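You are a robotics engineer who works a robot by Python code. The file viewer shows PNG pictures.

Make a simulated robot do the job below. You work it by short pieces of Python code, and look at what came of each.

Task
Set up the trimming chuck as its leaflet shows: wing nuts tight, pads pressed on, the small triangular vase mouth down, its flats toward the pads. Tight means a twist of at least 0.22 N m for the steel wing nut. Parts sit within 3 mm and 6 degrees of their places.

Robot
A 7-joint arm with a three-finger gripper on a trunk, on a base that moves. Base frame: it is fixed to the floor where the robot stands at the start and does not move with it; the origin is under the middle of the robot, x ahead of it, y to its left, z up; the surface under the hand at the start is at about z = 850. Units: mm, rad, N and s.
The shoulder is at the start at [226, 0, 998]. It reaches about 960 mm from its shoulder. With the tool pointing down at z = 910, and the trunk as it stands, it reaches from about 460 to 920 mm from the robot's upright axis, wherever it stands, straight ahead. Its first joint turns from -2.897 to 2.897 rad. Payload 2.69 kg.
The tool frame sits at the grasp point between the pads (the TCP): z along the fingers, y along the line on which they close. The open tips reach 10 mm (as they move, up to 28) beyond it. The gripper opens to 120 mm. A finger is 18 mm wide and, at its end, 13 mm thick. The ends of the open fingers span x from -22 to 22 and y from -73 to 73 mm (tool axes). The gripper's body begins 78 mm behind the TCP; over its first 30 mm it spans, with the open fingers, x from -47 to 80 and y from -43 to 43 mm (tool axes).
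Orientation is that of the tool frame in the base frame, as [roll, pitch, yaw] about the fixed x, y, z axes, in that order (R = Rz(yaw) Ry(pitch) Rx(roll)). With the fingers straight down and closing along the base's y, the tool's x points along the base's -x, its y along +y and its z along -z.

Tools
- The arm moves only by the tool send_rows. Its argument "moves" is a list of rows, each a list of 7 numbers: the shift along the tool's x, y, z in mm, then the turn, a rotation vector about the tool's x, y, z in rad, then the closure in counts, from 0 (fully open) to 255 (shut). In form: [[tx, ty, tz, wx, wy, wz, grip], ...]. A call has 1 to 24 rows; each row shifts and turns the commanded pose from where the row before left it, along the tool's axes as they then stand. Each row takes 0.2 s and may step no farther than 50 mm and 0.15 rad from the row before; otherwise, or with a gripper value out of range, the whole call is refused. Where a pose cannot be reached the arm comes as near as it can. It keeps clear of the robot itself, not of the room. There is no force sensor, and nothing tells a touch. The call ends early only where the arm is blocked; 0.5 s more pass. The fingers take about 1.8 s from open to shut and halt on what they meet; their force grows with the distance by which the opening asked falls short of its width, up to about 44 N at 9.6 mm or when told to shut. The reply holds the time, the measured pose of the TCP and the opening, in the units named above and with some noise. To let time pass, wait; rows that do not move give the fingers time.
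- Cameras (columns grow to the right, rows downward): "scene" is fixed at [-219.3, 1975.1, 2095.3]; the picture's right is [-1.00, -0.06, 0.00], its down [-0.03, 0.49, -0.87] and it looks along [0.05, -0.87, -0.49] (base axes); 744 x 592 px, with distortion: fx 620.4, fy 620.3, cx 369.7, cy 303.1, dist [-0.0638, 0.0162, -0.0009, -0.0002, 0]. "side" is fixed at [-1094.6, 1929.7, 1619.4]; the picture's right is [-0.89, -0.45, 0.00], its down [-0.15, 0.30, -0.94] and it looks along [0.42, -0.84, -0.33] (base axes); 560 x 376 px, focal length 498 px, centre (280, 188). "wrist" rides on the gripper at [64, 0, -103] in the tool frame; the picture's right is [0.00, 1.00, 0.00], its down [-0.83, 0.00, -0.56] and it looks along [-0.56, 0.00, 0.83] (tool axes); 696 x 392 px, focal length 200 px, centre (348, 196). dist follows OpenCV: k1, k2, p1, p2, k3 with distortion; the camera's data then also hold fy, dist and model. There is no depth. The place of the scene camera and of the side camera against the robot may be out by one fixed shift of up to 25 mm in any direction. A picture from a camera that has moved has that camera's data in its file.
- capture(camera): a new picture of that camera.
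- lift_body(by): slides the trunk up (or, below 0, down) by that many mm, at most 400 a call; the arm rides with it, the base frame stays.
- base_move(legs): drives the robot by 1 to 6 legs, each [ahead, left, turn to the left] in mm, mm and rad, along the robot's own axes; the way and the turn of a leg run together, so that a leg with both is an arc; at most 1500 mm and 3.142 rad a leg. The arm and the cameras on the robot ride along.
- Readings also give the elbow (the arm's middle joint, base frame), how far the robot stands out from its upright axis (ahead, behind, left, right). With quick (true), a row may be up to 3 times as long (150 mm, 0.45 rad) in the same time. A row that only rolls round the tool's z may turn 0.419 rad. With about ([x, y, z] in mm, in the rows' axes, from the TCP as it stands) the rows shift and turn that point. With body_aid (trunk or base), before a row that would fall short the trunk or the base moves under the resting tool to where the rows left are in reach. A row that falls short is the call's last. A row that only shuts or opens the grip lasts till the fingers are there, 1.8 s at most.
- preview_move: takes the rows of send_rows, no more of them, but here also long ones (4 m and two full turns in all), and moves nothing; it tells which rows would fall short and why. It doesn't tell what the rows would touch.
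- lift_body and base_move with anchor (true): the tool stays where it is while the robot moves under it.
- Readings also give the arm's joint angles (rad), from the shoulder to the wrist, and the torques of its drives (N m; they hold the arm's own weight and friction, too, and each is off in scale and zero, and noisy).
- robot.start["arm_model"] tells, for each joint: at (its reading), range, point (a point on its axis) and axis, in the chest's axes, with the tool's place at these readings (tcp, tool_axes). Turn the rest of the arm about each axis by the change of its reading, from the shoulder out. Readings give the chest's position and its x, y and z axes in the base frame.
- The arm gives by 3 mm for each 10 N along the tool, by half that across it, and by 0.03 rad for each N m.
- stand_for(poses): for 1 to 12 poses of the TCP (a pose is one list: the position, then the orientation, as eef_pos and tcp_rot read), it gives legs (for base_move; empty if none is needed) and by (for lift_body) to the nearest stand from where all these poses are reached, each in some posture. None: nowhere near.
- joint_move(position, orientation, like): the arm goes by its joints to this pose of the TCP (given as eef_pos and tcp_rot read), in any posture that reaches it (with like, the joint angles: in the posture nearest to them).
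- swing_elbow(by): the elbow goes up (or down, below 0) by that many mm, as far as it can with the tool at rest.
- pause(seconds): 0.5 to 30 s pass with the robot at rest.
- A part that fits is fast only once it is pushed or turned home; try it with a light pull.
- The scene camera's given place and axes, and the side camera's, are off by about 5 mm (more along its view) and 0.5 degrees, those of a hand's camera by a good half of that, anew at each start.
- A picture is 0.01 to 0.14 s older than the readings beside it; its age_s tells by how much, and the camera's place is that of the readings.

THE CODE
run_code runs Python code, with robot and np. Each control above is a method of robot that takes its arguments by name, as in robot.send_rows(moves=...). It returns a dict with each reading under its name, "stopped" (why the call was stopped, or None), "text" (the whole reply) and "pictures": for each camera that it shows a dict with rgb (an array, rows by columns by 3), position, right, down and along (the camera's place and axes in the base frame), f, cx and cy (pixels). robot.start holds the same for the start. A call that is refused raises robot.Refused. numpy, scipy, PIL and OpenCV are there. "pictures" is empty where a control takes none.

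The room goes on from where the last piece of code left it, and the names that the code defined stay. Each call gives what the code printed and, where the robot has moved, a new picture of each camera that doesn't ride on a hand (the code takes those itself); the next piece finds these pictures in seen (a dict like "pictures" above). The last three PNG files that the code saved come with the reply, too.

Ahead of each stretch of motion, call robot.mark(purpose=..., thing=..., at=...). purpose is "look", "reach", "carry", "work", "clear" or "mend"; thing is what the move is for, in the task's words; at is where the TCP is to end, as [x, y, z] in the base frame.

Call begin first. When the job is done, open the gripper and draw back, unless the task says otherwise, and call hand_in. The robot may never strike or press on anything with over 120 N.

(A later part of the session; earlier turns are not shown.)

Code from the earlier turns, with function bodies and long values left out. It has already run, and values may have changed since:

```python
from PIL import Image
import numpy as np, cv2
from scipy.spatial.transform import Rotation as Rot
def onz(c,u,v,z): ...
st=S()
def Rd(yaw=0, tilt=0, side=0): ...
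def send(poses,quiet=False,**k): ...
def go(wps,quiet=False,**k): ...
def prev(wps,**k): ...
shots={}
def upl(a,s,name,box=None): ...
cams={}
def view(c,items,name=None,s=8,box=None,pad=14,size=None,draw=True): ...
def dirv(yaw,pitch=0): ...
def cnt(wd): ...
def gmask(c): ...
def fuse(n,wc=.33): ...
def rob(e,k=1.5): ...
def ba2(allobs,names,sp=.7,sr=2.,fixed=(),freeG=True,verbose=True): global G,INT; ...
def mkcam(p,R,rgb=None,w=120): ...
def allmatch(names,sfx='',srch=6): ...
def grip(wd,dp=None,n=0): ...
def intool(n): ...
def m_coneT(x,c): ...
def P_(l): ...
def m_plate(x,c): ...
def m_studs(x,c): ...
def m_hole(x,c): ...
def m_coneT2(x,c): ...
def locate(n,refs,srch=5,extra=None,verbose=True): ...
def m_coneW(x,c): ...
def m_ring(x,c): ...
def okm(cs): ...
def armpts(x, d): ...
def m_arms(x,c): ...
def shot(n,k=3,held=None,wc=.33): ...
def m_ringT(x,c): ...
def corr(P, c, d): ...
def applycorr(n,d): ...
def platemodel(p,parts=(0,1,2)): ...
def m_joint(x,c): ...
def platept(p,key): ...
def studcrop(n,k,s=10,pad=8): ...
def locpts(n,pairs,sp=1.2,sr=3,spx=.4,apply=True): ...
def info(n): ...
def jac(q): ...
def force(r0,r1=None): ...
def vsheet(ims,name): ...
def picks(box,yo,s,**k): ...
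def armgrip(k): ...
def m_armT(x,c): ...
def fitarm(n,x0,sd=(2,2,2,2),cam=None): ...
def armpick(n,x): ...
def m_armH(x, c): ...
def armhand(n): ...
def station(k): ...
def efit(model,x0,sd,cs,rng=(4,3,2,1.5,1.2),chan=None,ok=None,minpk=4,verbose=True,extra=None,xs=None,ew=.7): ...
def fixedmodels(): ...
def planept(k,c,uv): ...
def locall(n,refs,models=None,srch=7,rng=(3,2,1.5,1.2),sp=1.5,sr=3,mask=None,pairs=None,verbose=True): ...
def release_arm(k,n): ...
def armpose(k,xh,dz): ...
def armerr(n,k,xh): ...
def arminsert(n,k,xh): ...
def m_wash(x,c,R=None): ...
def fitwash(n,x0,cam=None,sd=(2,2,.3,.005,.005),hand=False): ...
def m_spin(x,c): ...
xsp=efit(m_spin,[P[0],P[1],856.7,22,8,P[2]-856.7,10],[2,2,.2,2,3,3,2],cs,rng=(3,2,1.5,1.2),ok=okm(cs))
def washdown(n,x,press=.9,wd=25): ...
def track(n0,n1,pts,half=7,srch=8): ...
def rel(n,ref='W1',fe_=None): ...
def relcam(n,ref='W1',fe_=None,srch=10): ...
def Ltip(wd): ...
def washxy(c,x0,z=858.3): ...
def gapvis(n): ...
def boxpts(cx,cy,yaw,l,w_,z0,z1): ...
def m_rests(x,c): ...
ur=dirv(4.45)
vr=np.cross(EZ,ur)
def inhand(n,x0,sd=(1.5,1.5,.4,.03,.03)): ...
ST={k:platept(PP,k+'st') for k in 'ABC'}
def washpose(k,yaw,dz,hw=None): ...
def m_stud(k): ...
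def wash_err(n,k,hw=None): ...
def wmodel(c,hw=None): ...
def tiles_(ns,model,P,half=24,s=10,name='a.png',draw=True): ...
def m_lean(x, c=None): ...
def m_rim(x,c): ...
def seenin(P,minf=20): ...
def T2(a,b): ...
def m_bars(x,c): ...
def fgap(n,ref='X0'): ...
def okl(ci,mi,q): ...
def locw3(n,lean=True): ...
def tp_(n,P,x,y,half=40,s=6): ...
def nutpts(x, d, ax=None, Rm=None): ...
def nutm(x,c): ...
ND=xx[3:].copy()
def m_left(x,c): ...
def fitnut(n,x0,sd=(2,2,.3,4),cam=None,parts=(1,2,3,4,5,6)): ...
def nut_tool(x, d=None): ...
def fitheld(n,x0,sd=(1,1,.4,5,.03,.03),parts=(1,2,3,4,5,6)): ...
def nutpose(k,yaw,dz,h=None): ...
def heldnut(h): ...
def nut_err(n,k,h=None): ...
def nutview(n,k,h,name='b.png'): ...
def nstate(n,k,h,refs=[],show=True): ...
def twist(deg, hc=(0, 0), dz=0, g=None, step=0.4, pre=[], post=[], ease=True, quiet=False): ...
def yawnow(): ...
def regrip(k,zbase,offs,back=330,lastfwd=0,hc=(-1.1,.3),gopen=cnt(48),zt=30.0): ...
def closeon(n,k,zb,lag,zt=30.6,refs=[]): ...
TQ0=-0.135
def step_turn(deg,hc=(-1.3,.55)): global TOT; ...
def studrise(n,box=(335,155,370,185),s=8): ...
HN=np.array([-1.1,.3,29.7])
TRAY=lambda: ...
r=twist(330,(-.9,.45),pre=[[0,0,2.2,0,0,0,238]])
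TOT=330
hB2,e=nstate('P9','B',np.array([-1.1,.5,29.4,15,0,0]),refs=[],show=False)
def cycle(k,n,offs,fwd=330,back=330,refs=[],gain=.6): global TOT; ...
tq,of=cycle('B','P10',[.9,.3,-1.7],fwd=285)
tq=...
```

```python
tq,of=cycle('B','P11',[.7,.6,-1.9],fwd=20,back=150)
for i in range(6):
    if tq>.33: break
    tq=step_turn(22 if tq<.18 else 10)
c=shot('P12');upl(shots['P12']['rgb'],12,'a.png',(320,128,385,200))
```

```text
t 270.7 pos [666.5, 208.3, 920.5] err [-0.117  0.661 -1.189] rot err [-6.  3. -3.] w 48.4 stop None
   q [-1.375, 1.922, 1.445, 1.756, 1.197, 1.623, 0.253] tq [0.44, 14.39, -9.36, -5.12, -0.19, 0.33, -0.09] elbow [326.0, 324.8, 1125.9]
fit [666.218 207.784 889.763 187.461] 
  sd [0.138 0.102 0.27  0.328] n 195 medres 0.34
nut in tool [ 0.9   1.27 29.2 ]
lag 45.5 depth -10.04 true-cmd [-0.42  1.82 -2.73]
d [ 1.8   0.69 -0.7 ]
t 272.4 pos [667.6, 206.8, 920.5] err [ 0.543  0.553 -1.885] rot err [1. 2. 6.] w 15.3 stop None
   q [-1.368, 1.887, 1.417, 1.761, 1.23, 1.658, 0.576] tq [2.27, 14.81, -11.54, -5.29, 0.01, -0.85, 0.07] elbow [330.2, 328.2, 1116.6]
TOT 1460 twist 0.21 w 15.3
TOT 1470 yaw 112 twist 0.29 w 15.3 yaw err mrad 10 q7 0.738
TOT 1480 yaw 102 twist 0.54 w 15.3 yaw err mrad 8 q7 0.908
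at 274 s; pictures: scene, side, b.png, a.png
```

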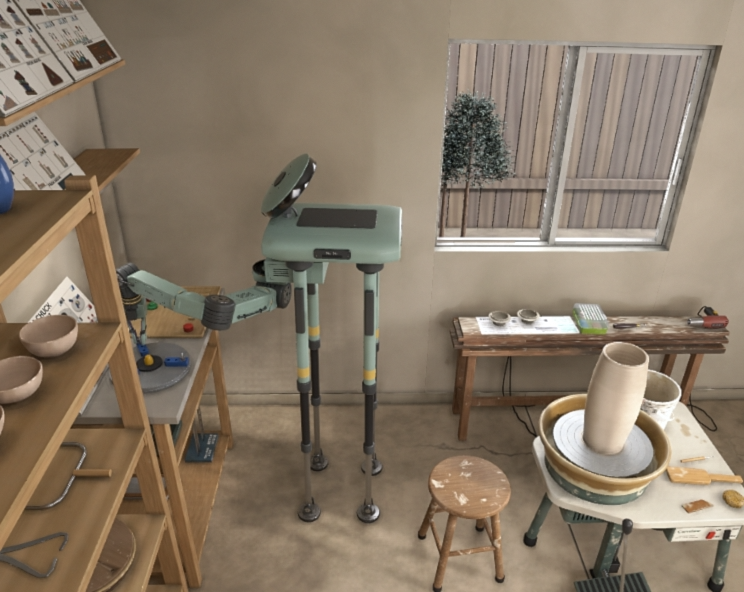

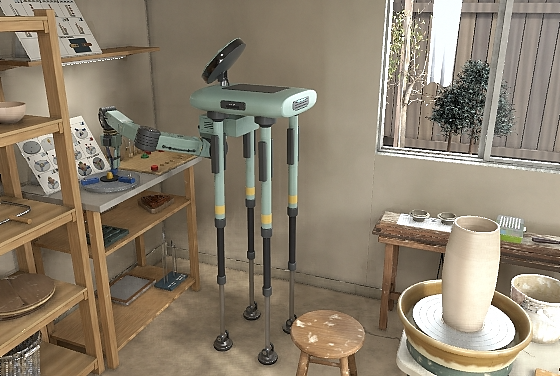

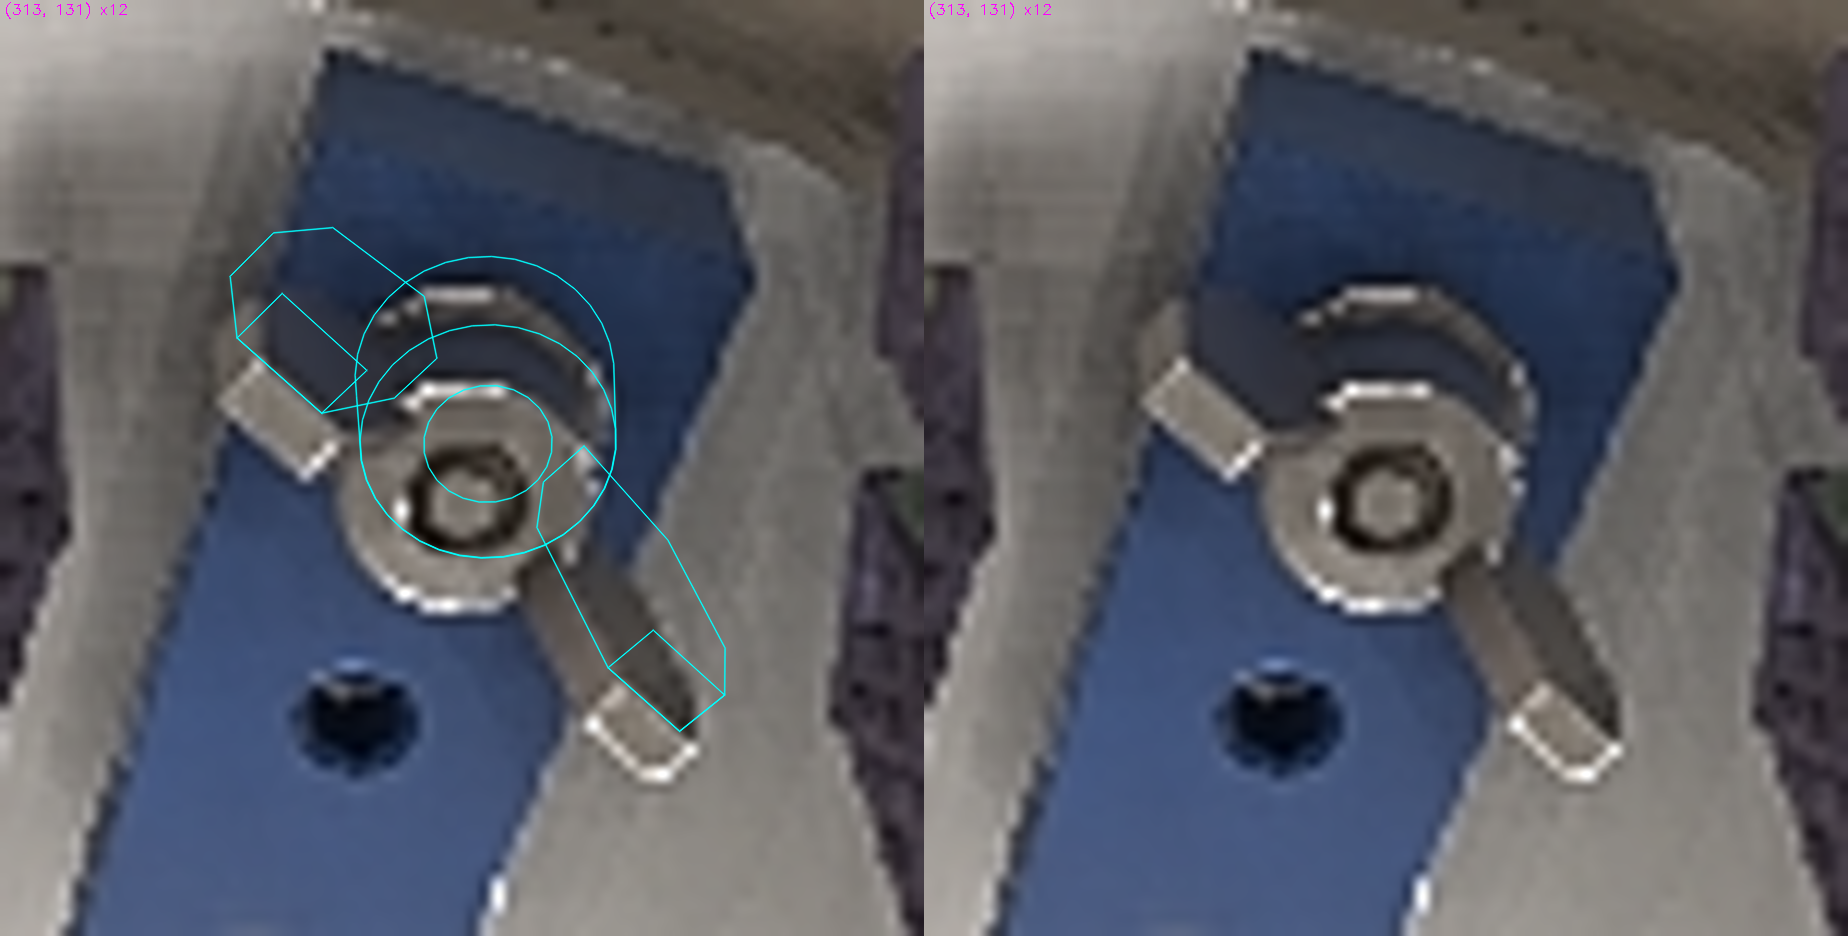

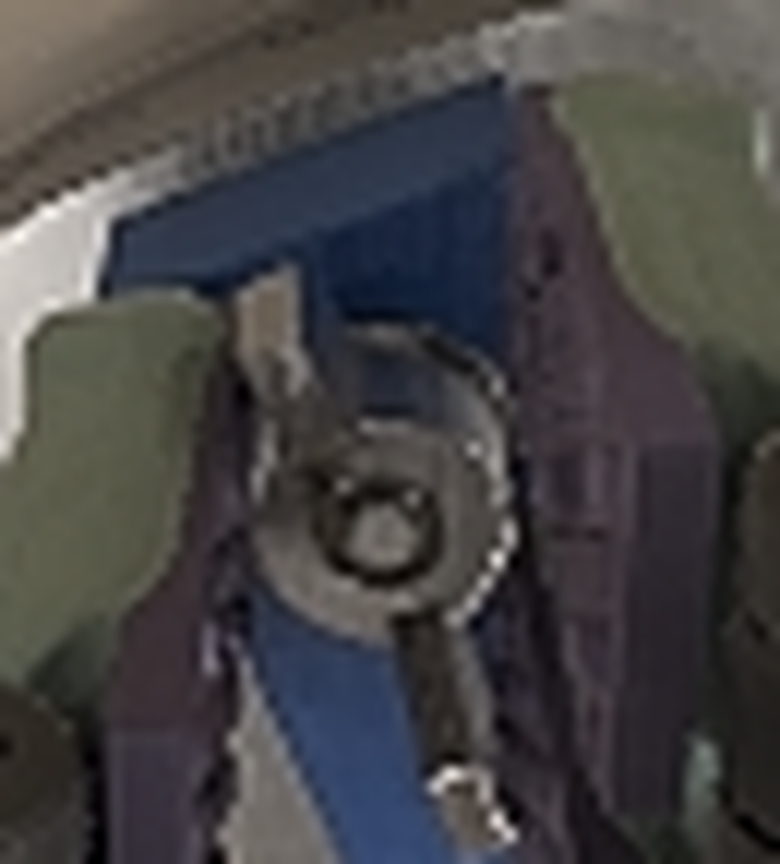

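```python
print(cams['Y6']['tp'],shots['Y6']['cp'],np.degrees(np.arctan2(-shots['Y6']['cR'][1,0],-shots['Y6']['cR'][0,0])))
upl(shots['Y6']['rgb'],2.5,'c.png')
x0=np.array([920.8,-152,856.7,90.])
tiles_(['Y6','B7','Z6','Z5'],nutpts(x0,ND),x0[:3]+[0,0,9],half=40,s=6,name='a.png')
```

```text
[ 876.252 -140.312  884.721] [ 876.77  -139.734  883.6  ] 85.0
at 274 s; pictures: c.png, a.png
```

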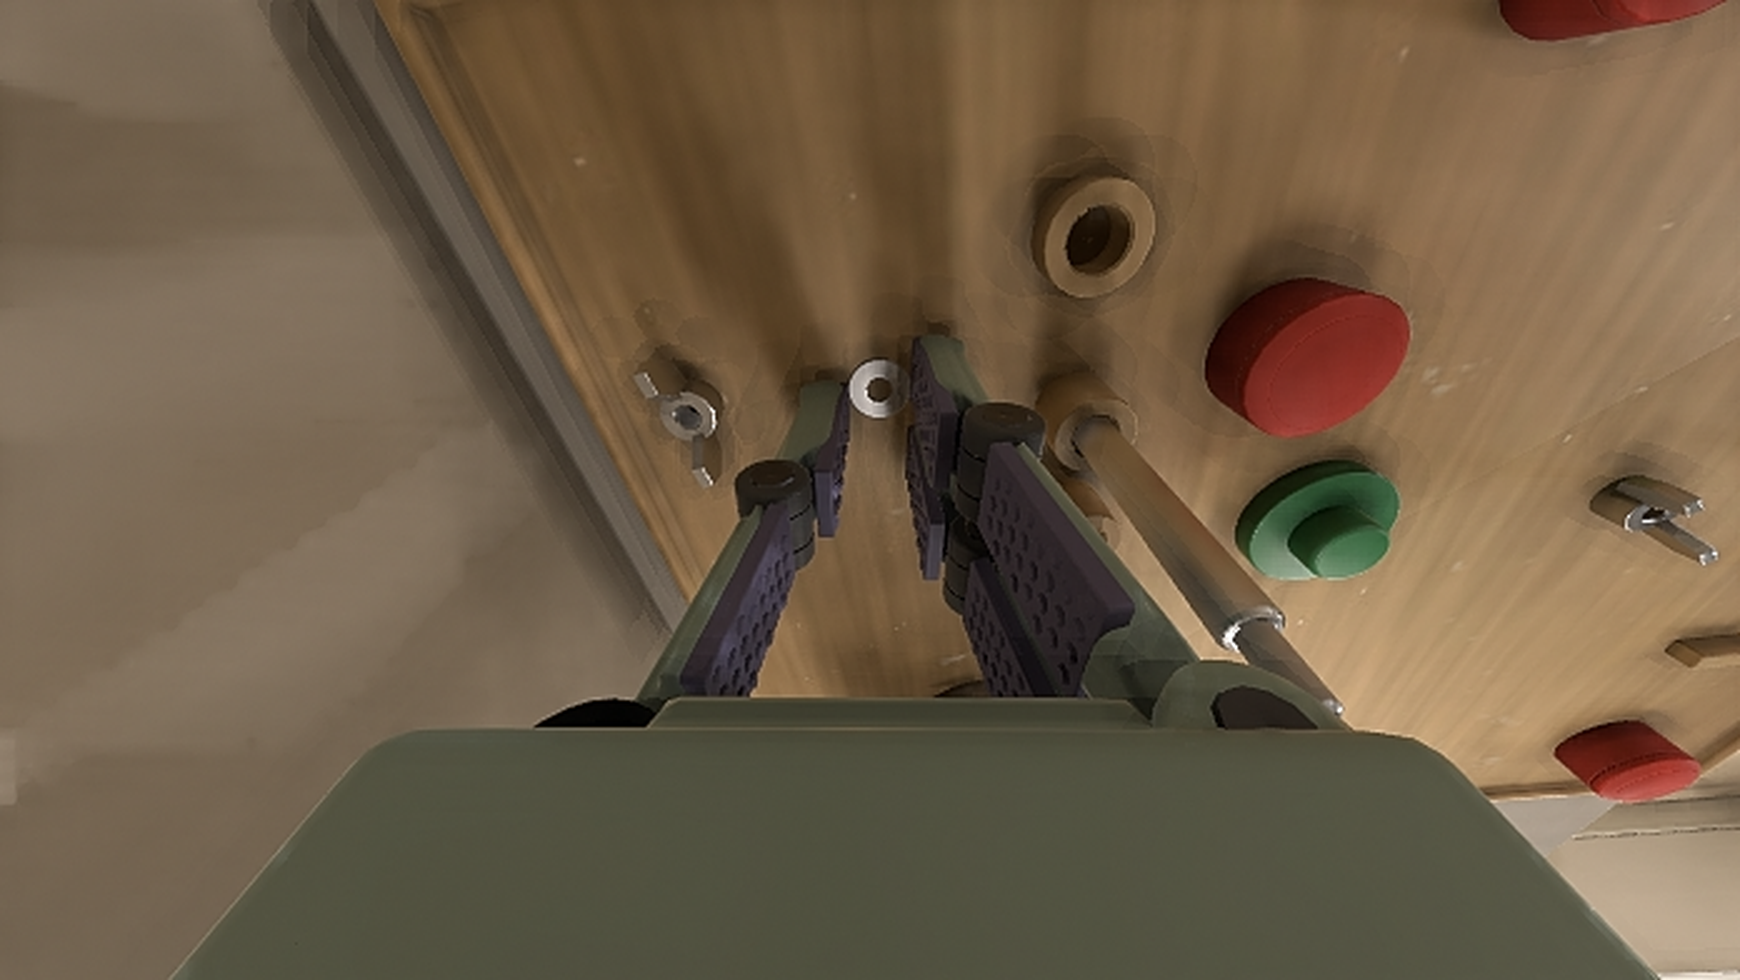

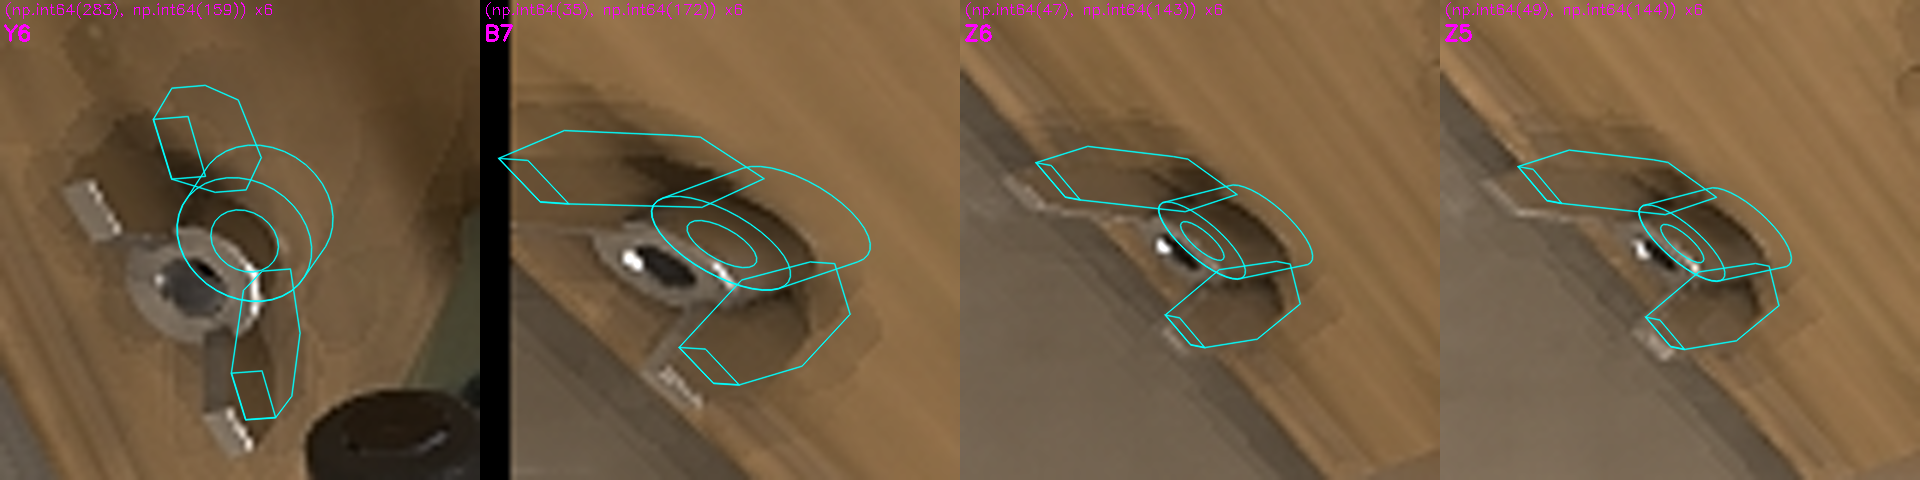

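```python
c=cams['Y6'];P=onz(c,275,166.5,865.7);print(P)
xC=fitnut('Y6',[P[0],P[1],856.7,105],sd=(2,2,.3,6))
for u,v in [(170,40),(215,120),(262,205)]: print('rim',onz(c,u,v,859))
for u,v in [(120,20),(190,150),(258,255)]: print('wall/bench edge',onz(c,u,v,849))
yw=xC[3]-13.5;R=Rd(yw);pC=np.array(xC[:3])-R@HN;print(yw,pC)
p0=st.p.copy()
wp=[(p0+[0,0,50],None,None),((690,-60,975),R,None),((795,-220,950),R,None),(pC+[-12,-25,40],R,None),(pC+[0,0,24],R,None),(pC,R,None)]
prev(wp,step=45,blend=30)
print(robot.stand_for(poses=[[*map(float,pC+[0,0,dz]),*map(float,Rot.from_matrix(R).as_euler('xyz'))] for dz in (0,40)]).get('text'))
```

```text
[ 927.905 -146.909  865.7  ]
fit [ 928.027 -146.92   856.764  104.171] 
  sd [0.161 0.128 0.283 0.502] n 183 medres 0.19
nut in tool [  1.99 -52.11  28.04]
rim [ 964.719 -218.888  859.   ]
rim [ 959.393 -178.465  859.   ]
rim [ 951.174 -111.134  859.   ]
wall/bench edge [ 993.533 -230.498  849.   ]
wall/bench edge [ 993.928 -157.677  849.   ]
wall/bench edge [982.439 -40.248 849.   ]
90.67065184353162 [ 928.34  -148.016  886.464]
would fall short: row 16 (row 16: the arm is stretched; short by 20.0 mm and 0.0 rad; no clear posture reaches the last pose from here; it does with the base 100.0 mm ahead and 0.0 to the left; it does with the tool turned by [0.0, -0.262, 0.0] rad about the base axes; with body_aid the robot looks for a place from which the rows are in reach)
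legs: [[150.0, -75.0, 0.0]]
by: 0.0
at 274 s; pictures: scene, side, b.png
```

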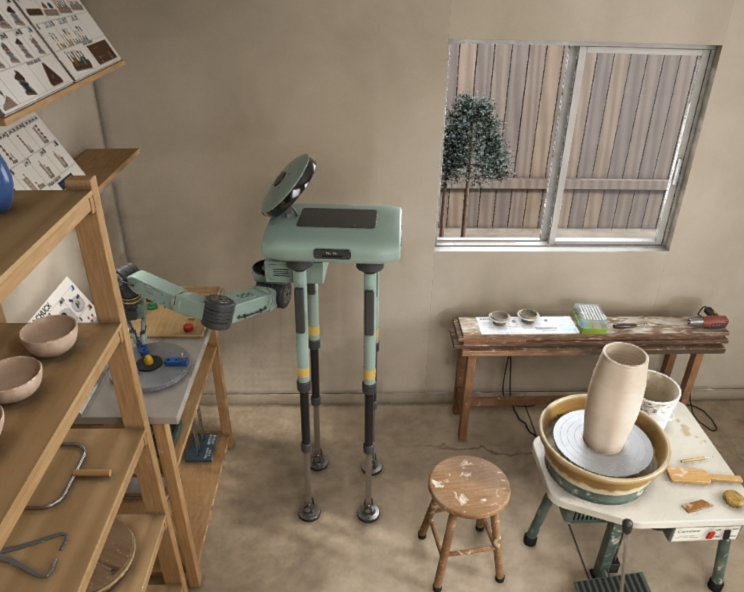

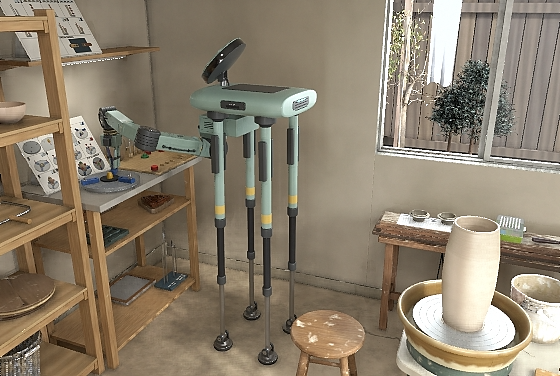

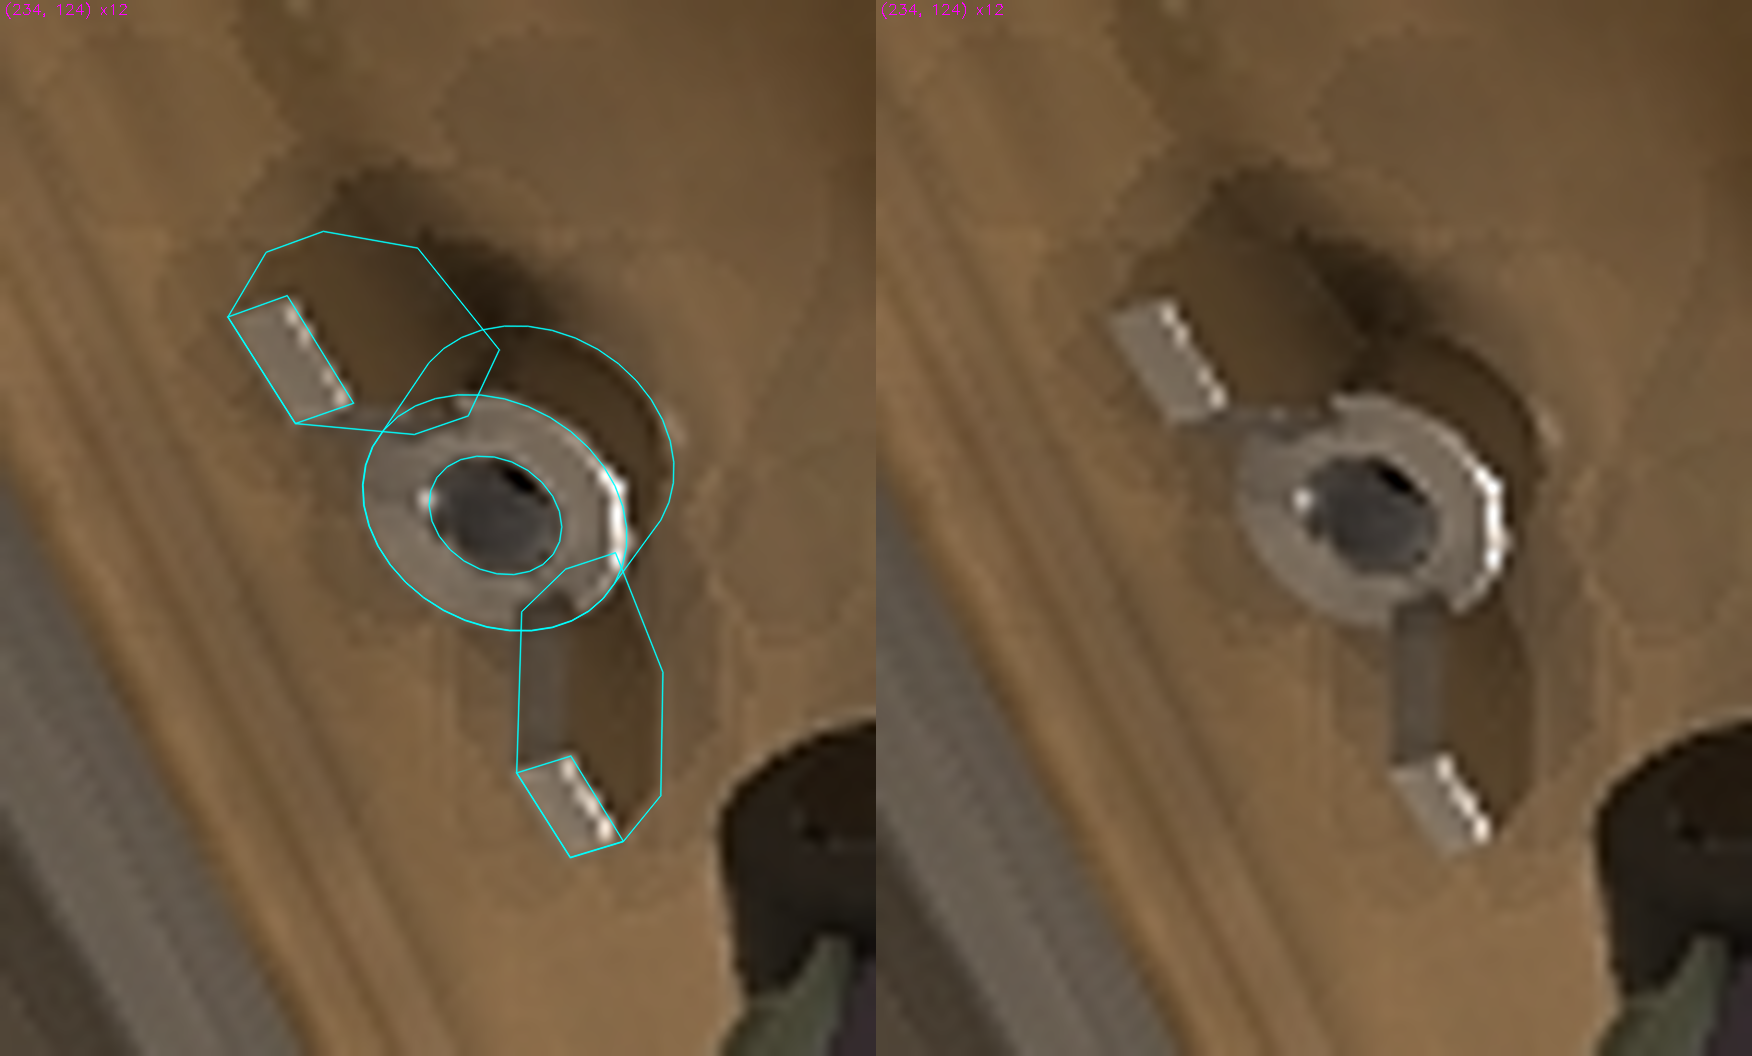

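```python
def lean(R,deg,az=0):
    # lean so the wrist comes back toward the robot (fingers point outward along az)
    return Rot.from_rotvec(-np.radians(deg)*dirv(az+90)).as_matrix()@R
for ln in (0,2,3,4,6):
    Rl=lean(R,ln,-11);pC=np.array(xC[:3])-Rl@HN
    print(ln,pC.round(1),Rl[:,2].round(3))
    prev([(p0+[0,0,50],None,None),((690,-60,975),R,None),((795,-215,945),Rl,None),(pC+[-45,-35,35],Rl,None),(pC+[0,0,24],Rl,None),(pC,Rl,None)],step=45,blend=30)
```

```text
0 [ 928.3 -148.   886.5] [-0. -0. -1.]
would fall short: row 16 (row 16: the arm is stretched; short by 9.0 mm and 0.0 rad; no clear posture reaches the last pose from here; it does with the base 100.0 mm ahead and 0.0 to the left; it does with the tool turned by [0.0, -0.262, 0.0] rad about the base axes; with body_aid the robot looks for a place from which the rows are in reach)
2 [ 927.3 -147.8  886.5] [ 0.034 -0.007 -0.999]
every row is in reach
3 [ 926.8 -147.7  886.5] [ 0.051 -0.01  -0.999]
every row is in reach
4 [ 926.3 -147.6  886.4] [ 0.068 -0.013 -0.998]
every row is in reach
6 [ 925.3 -147.4  886.4] [ 0.103 -0.02  -0.995]
every row is in reach
at 274 s; pictures: scene, side
```

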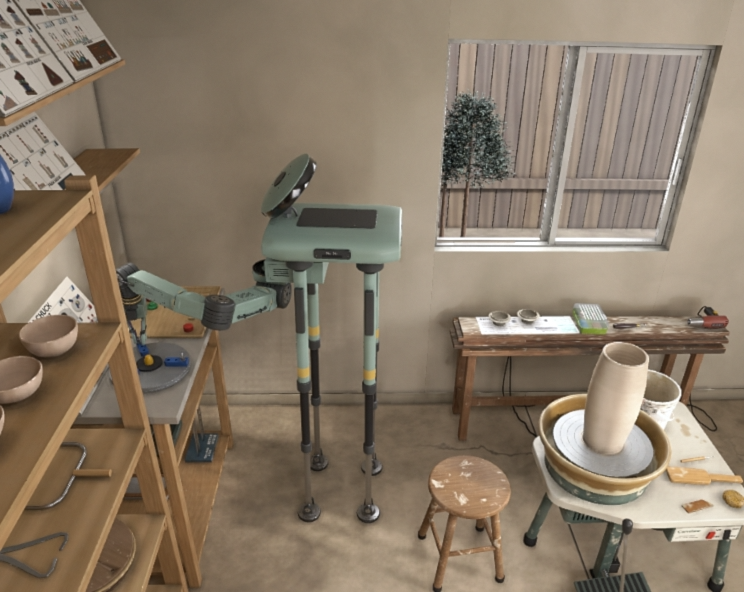

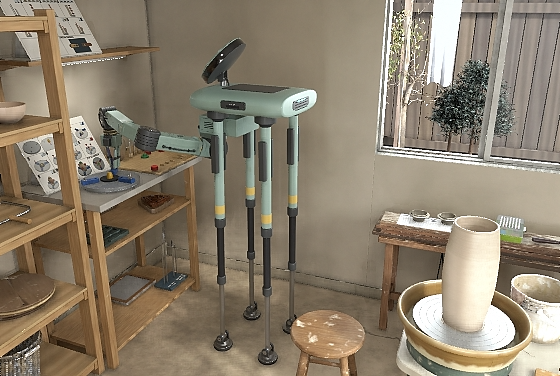

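```python
p0=st.p.copy();R0=st.R.copy()
robot.mark(purpose='clear',thing='wing nut',at=[float(p0[0]),float(p0[1]),970.])
send([(p0,R0,cnt(27))])
Rl=lean(R,3.5,-11);pC=np.array(xC[:3])-Rl@np.array([-1.1,.3,30.4])
robot.mark(purpose='reach',thing='wing nut',at=[float(v) for v in pC])
go([(p0+[0,0,50],None,None),((690,-60,975),R,None),((795,-218,945),Rl,None),(pC+[-40,-35,34],Rl,None),(pC+[0,0,24],Rl,None)],step=45,blend=30)
c=shot('Q0');locall('Q0',['Y6'],models=m_spin(xsp,None))
x=fitnut('Q0',xC)
upl(shots['Q0']['rgb'],2.5,'a.png')
```

```text
t 274.3 pos [667.0, 206.3, 921.3] err [ 0.29   0.399 -1.085] rot err [-0.  1.  0.] w 26.6 stop None
   q [-1.363, 1.85, 1.388, 1.765, 1.258, 1.689, 0.915] tq [0.52, 14.11, -9.18, -4.73, -0.09, 0.31, -0.13] elbow [331.8, 329.0, 1103.1]
t 278.1 pos [924.4, -152.4, 910.9] err [-2.117 -4.738 -0.239] rot err [ 3.  1. -7.] w 26.6 stop None
   q [-0.026, 1.808, 1.658, 0.473, 1.4, 1.686, 1.115] tq [0.58, 23.63, -3.75, -3.01, 0.03, 0.06, -0.14] elbow [576.5, -25.3, 1077.6]
matches 21 pts-only d [ 2.58 -2.33  0.61 -1.03  3.3   0.08] joint d [-0.87 -1.45 -1.16  0.58  2.19  0.2 ] med 1.46
Q0 tp [ 924.07 -151.93  909.98] vs cmd [-2.44 -4.27 -1.16] [ 1.4  3.6 -4. ] vs tcp [-0.3  0.5 -0.9] vs cam [ 0.1 -0.6 -1.4]
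fit [ 928.17  -146.745  856.658  103.77 ] 
  sd [0.064 0.157 0.289 0.32 ] n 209 medres 0.17
nut in tool [-5.74 -1.13 53.41]
at 278 s; pictures: scene, side, b.png, a.png
```

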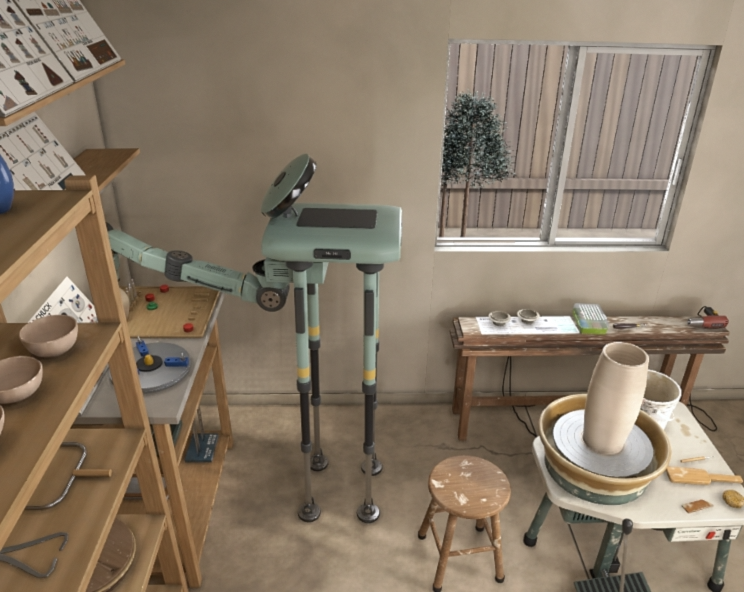

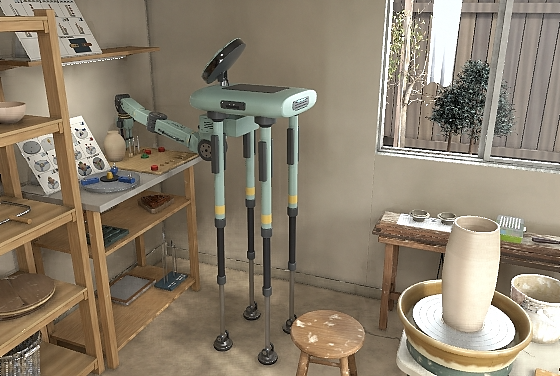

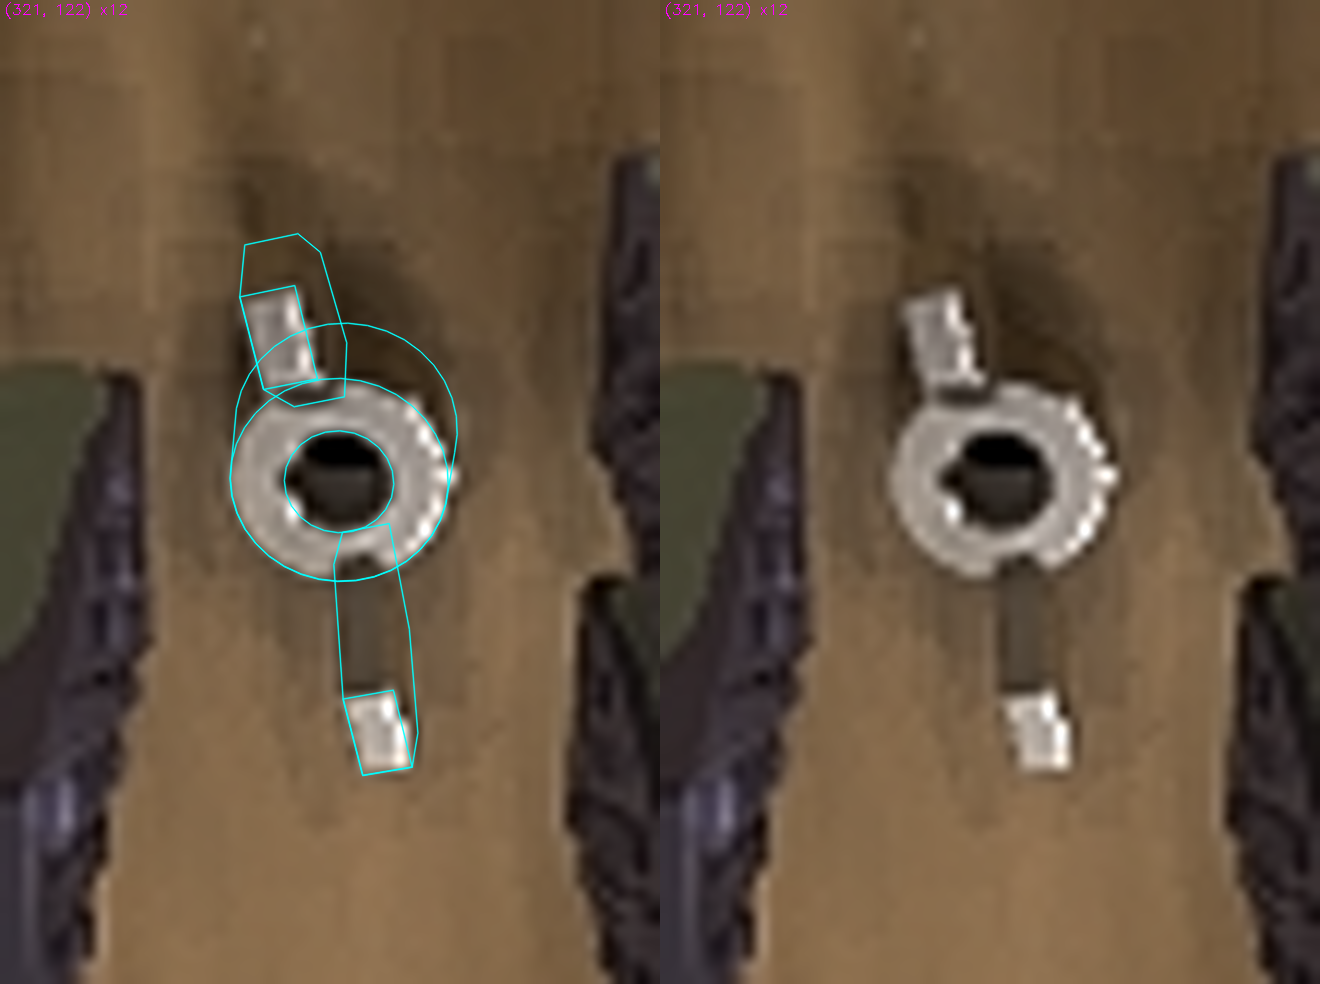

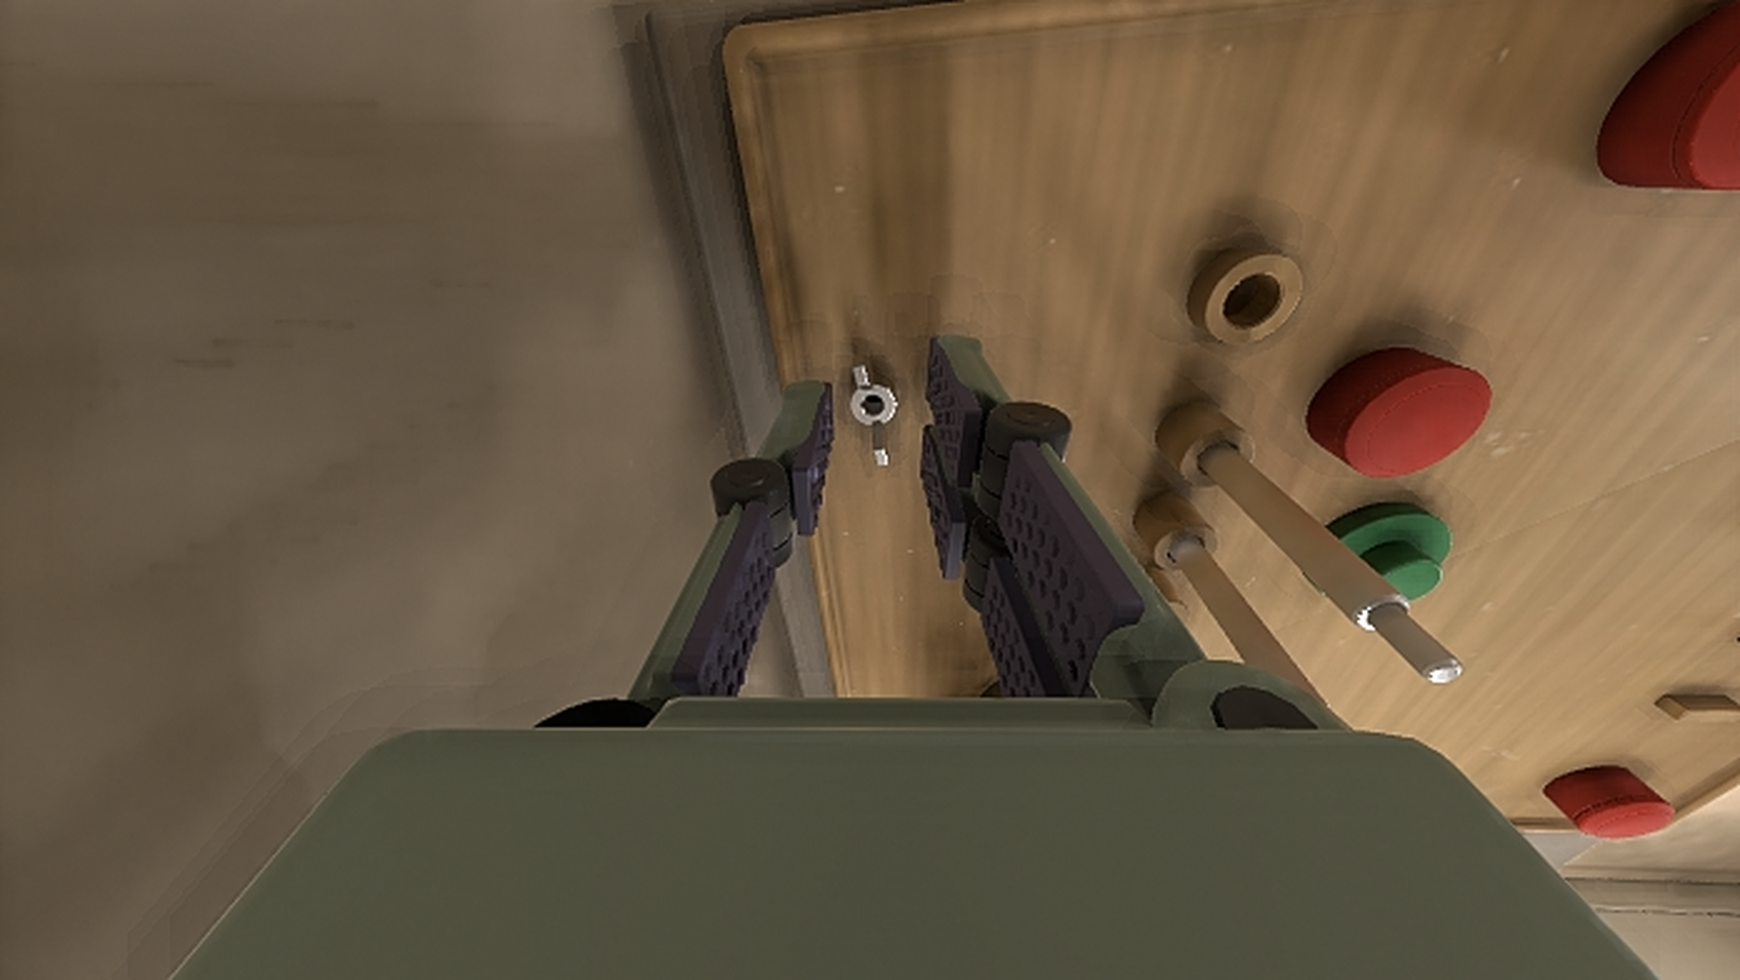

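```python
c=cams['Q0']
L=[]
for dx in (20,25,30):
    L.append(('line',np.array([np.r_[x[:2],856.7]+ur*dx+vr*t for t in np.linspace(-70,70,15)])))
im=view(c,L,s=6,box=(280,10,380,280));im2=view(c,L,s=6,box=(280,10,380,280),draw=False)
Image.fromarray(np.hstack([im,im2])).save('a.png');print(ur,vr)
```

```text
[0.997 0.078 0.   ] [-0.078  0.997  0.   ]
at 278 s; pictures: a.png
```

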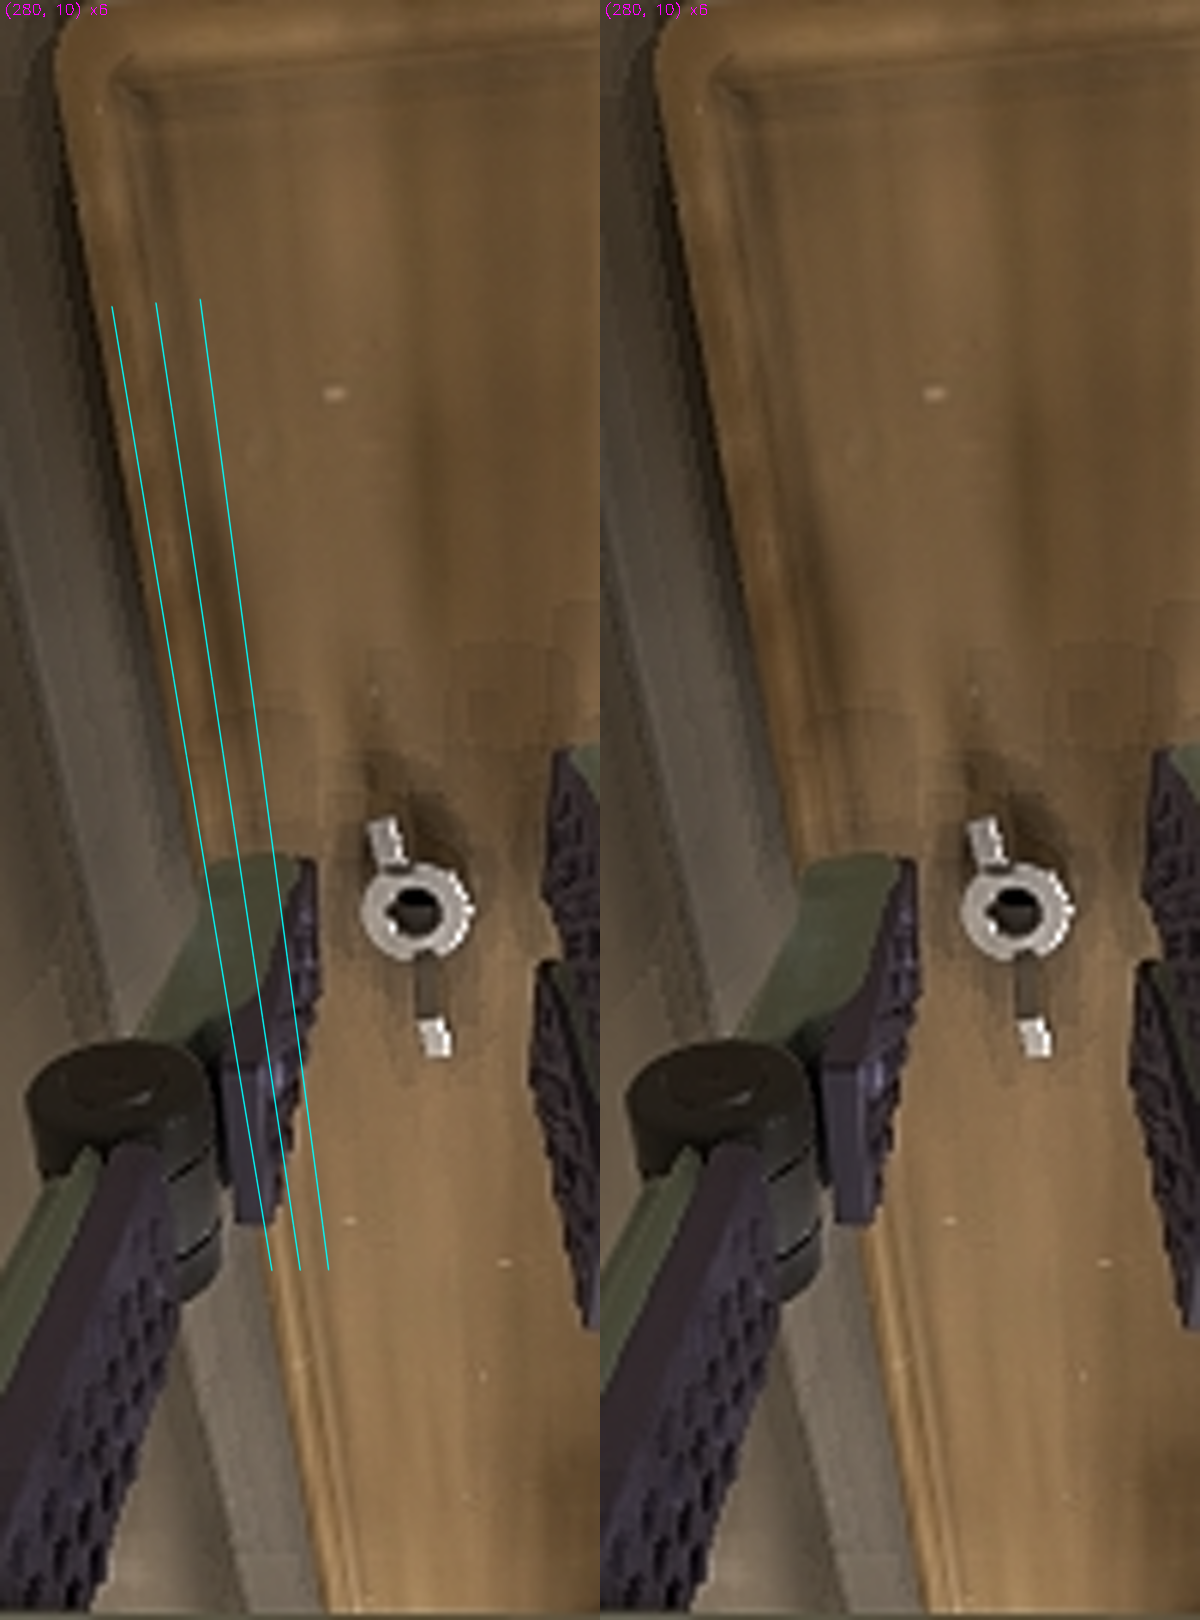

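```python
t=cams['Q0']['tR'].T@(x[:3]-cams['Q0']['tp'])
d=(t-[-1.1,.3,40.5])*[.85,.85,1]
send([(st.p+st.R@(d*[1,1,.35]),st.R,cnt(20)),(st.p+st.R@d,st.R,cnt(20))])
c=shot('Q1');locall('Q1',['Y6','Q0'],models=[])
x=fitnut('Q1',x,sd=(1,1,.3,3))
```

```text
t 278.9 pos [925.9, -147.6, 897.2] err [-2.562 -3.746 -1.076] rot err [ 3.  1. -7.] w 20.2 stop None
   q [-0.049, 1.791, 1.66, 0.506, 1.403, 1.663, 1.108] tq [0.71, 22.67, -4.2, -3.38, -0.07, 0.06, -0.19] elbow [580.7, -17.7, 1075.8]
matches 22 pts-only d [-0.3  -0.67 -0.8   1.12  0.58  0.19] joint d [-0.3  -0.67 -0.8   1.12  0.58  0.19] med 2.28
Q1 tp [ 926.82 -146.61  896.98] vs cmd [-1.64 -2.75 -1.29] [ 2.4  1.  -4.2] vs tcp [ 0.9  1.  -0.2] vs cam [-0.2 -0.3 -0.9]
fit [ 928.241 -146.596  856.542  103.898] 
  sd [0.058 0.148 0.283 0.293] n 227 medres 0.21
nut in tool [-0.4   0.96 40.45]
at 279 s; pictures: scene, side, b.png
```

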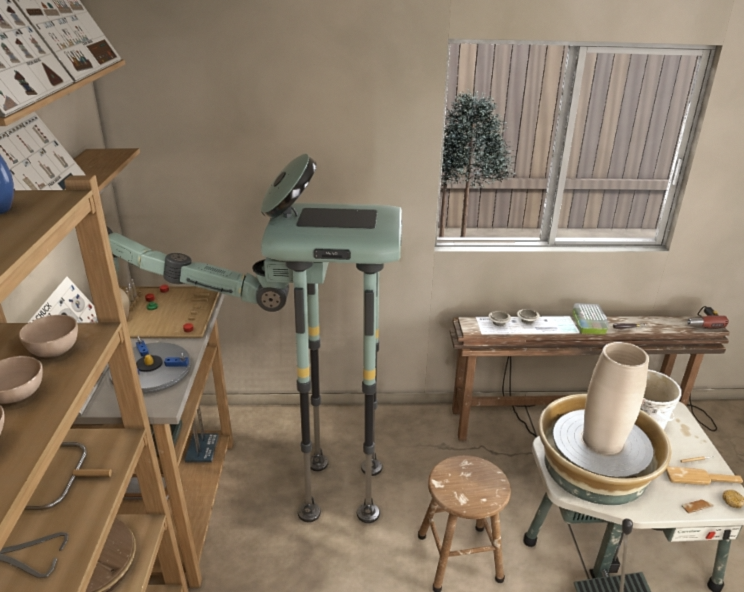

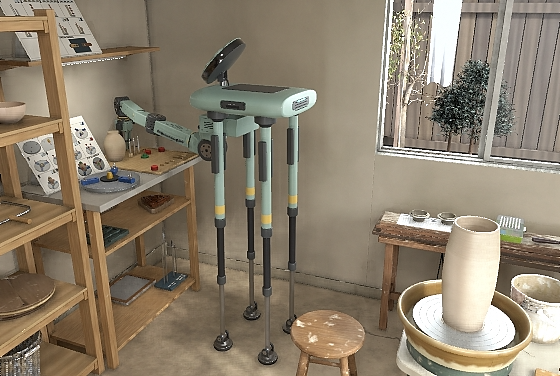

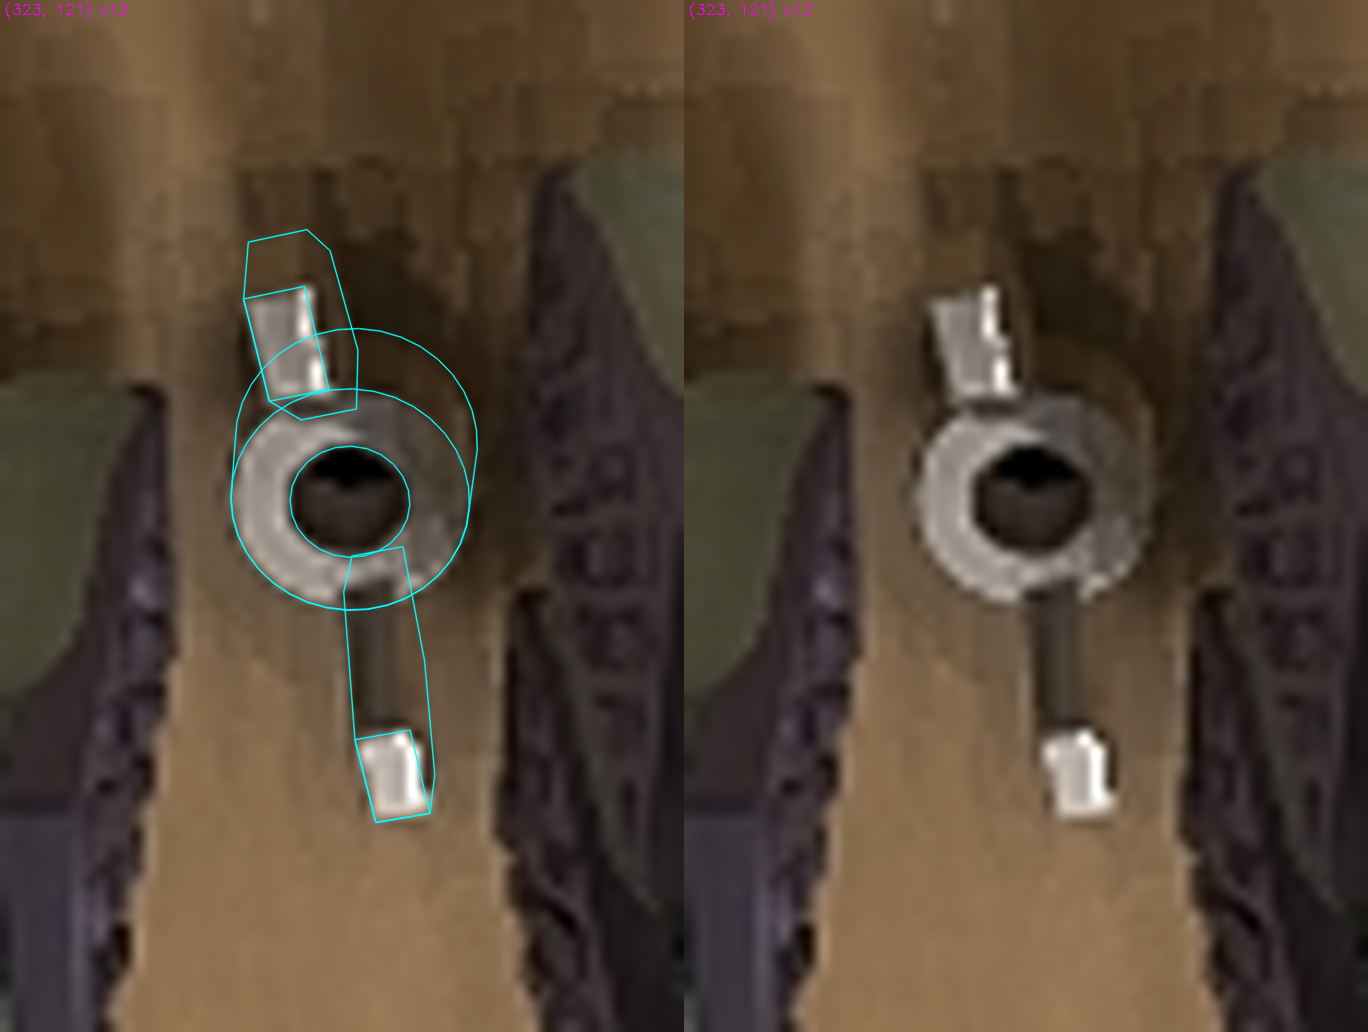

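```python
t=cams['Q1']['tR'].T@(x[:3]-cams['Q1']['tp'])
d=(t-[-1.1,.6,30.2])*[.8,.8,1];q=st.p+st.R@d
send([(st.p+st.R@(d*[1,1,.6]),st.R,st.g),(q,st.R,st.g),(q,st.R,238)])
c=shot('Q2',held=heldnut([-1.1,.3,30.2,14,0,0]));locall('Q2',['Q1','Q0'],models=[])
print('floor in tool',c['tp'][2]-856.7)
hC=fitheld('Q2',[-1.1,.3,30.2,14,0,0],sd=(1,1,.4,5,.05,.05))
```

```text
t 280.4 pos [926.6, -146.0, 886.9] err [-2.195 -1.466 -1.134] rot err [ 3.  1. -7.] w 14.4 stop None
   q [-0.063, 1.778, 1.662, 0.532, 1.405, 1.649, 1.094] tq [0.79, 23.12, -4.41, -2.88, -0.16, 0.24, -0.11] elbow [580.9, -14.6, 1070.0]
matches 25 pts-only d [ 0.52 -0.29 -1.91  1.99  2.25  2.4 ] joint d [ 0.52 -0.29 -1.91  1.99  2.25  2.4 ] med 0.9
Q2 tp [ 927.74 -145.7   885.8 ] vs cmd [-1.06 -1.16 -2.24] [ 3.4  3.2 -1. ] vs tcp [ 1.1  0.3 -1.1] vs cam [ 1.4 -0.  -2.4]
floor in tool 29.09547694534399
fit [-0.188  0.499 30.285 14.286 -0.012 -0.016] 
  sd [0.259 0.135 0.36  0.253 0.009 0.011] n 224 medres 0.2
at 280 s; pictures: scene, side, a.png
```

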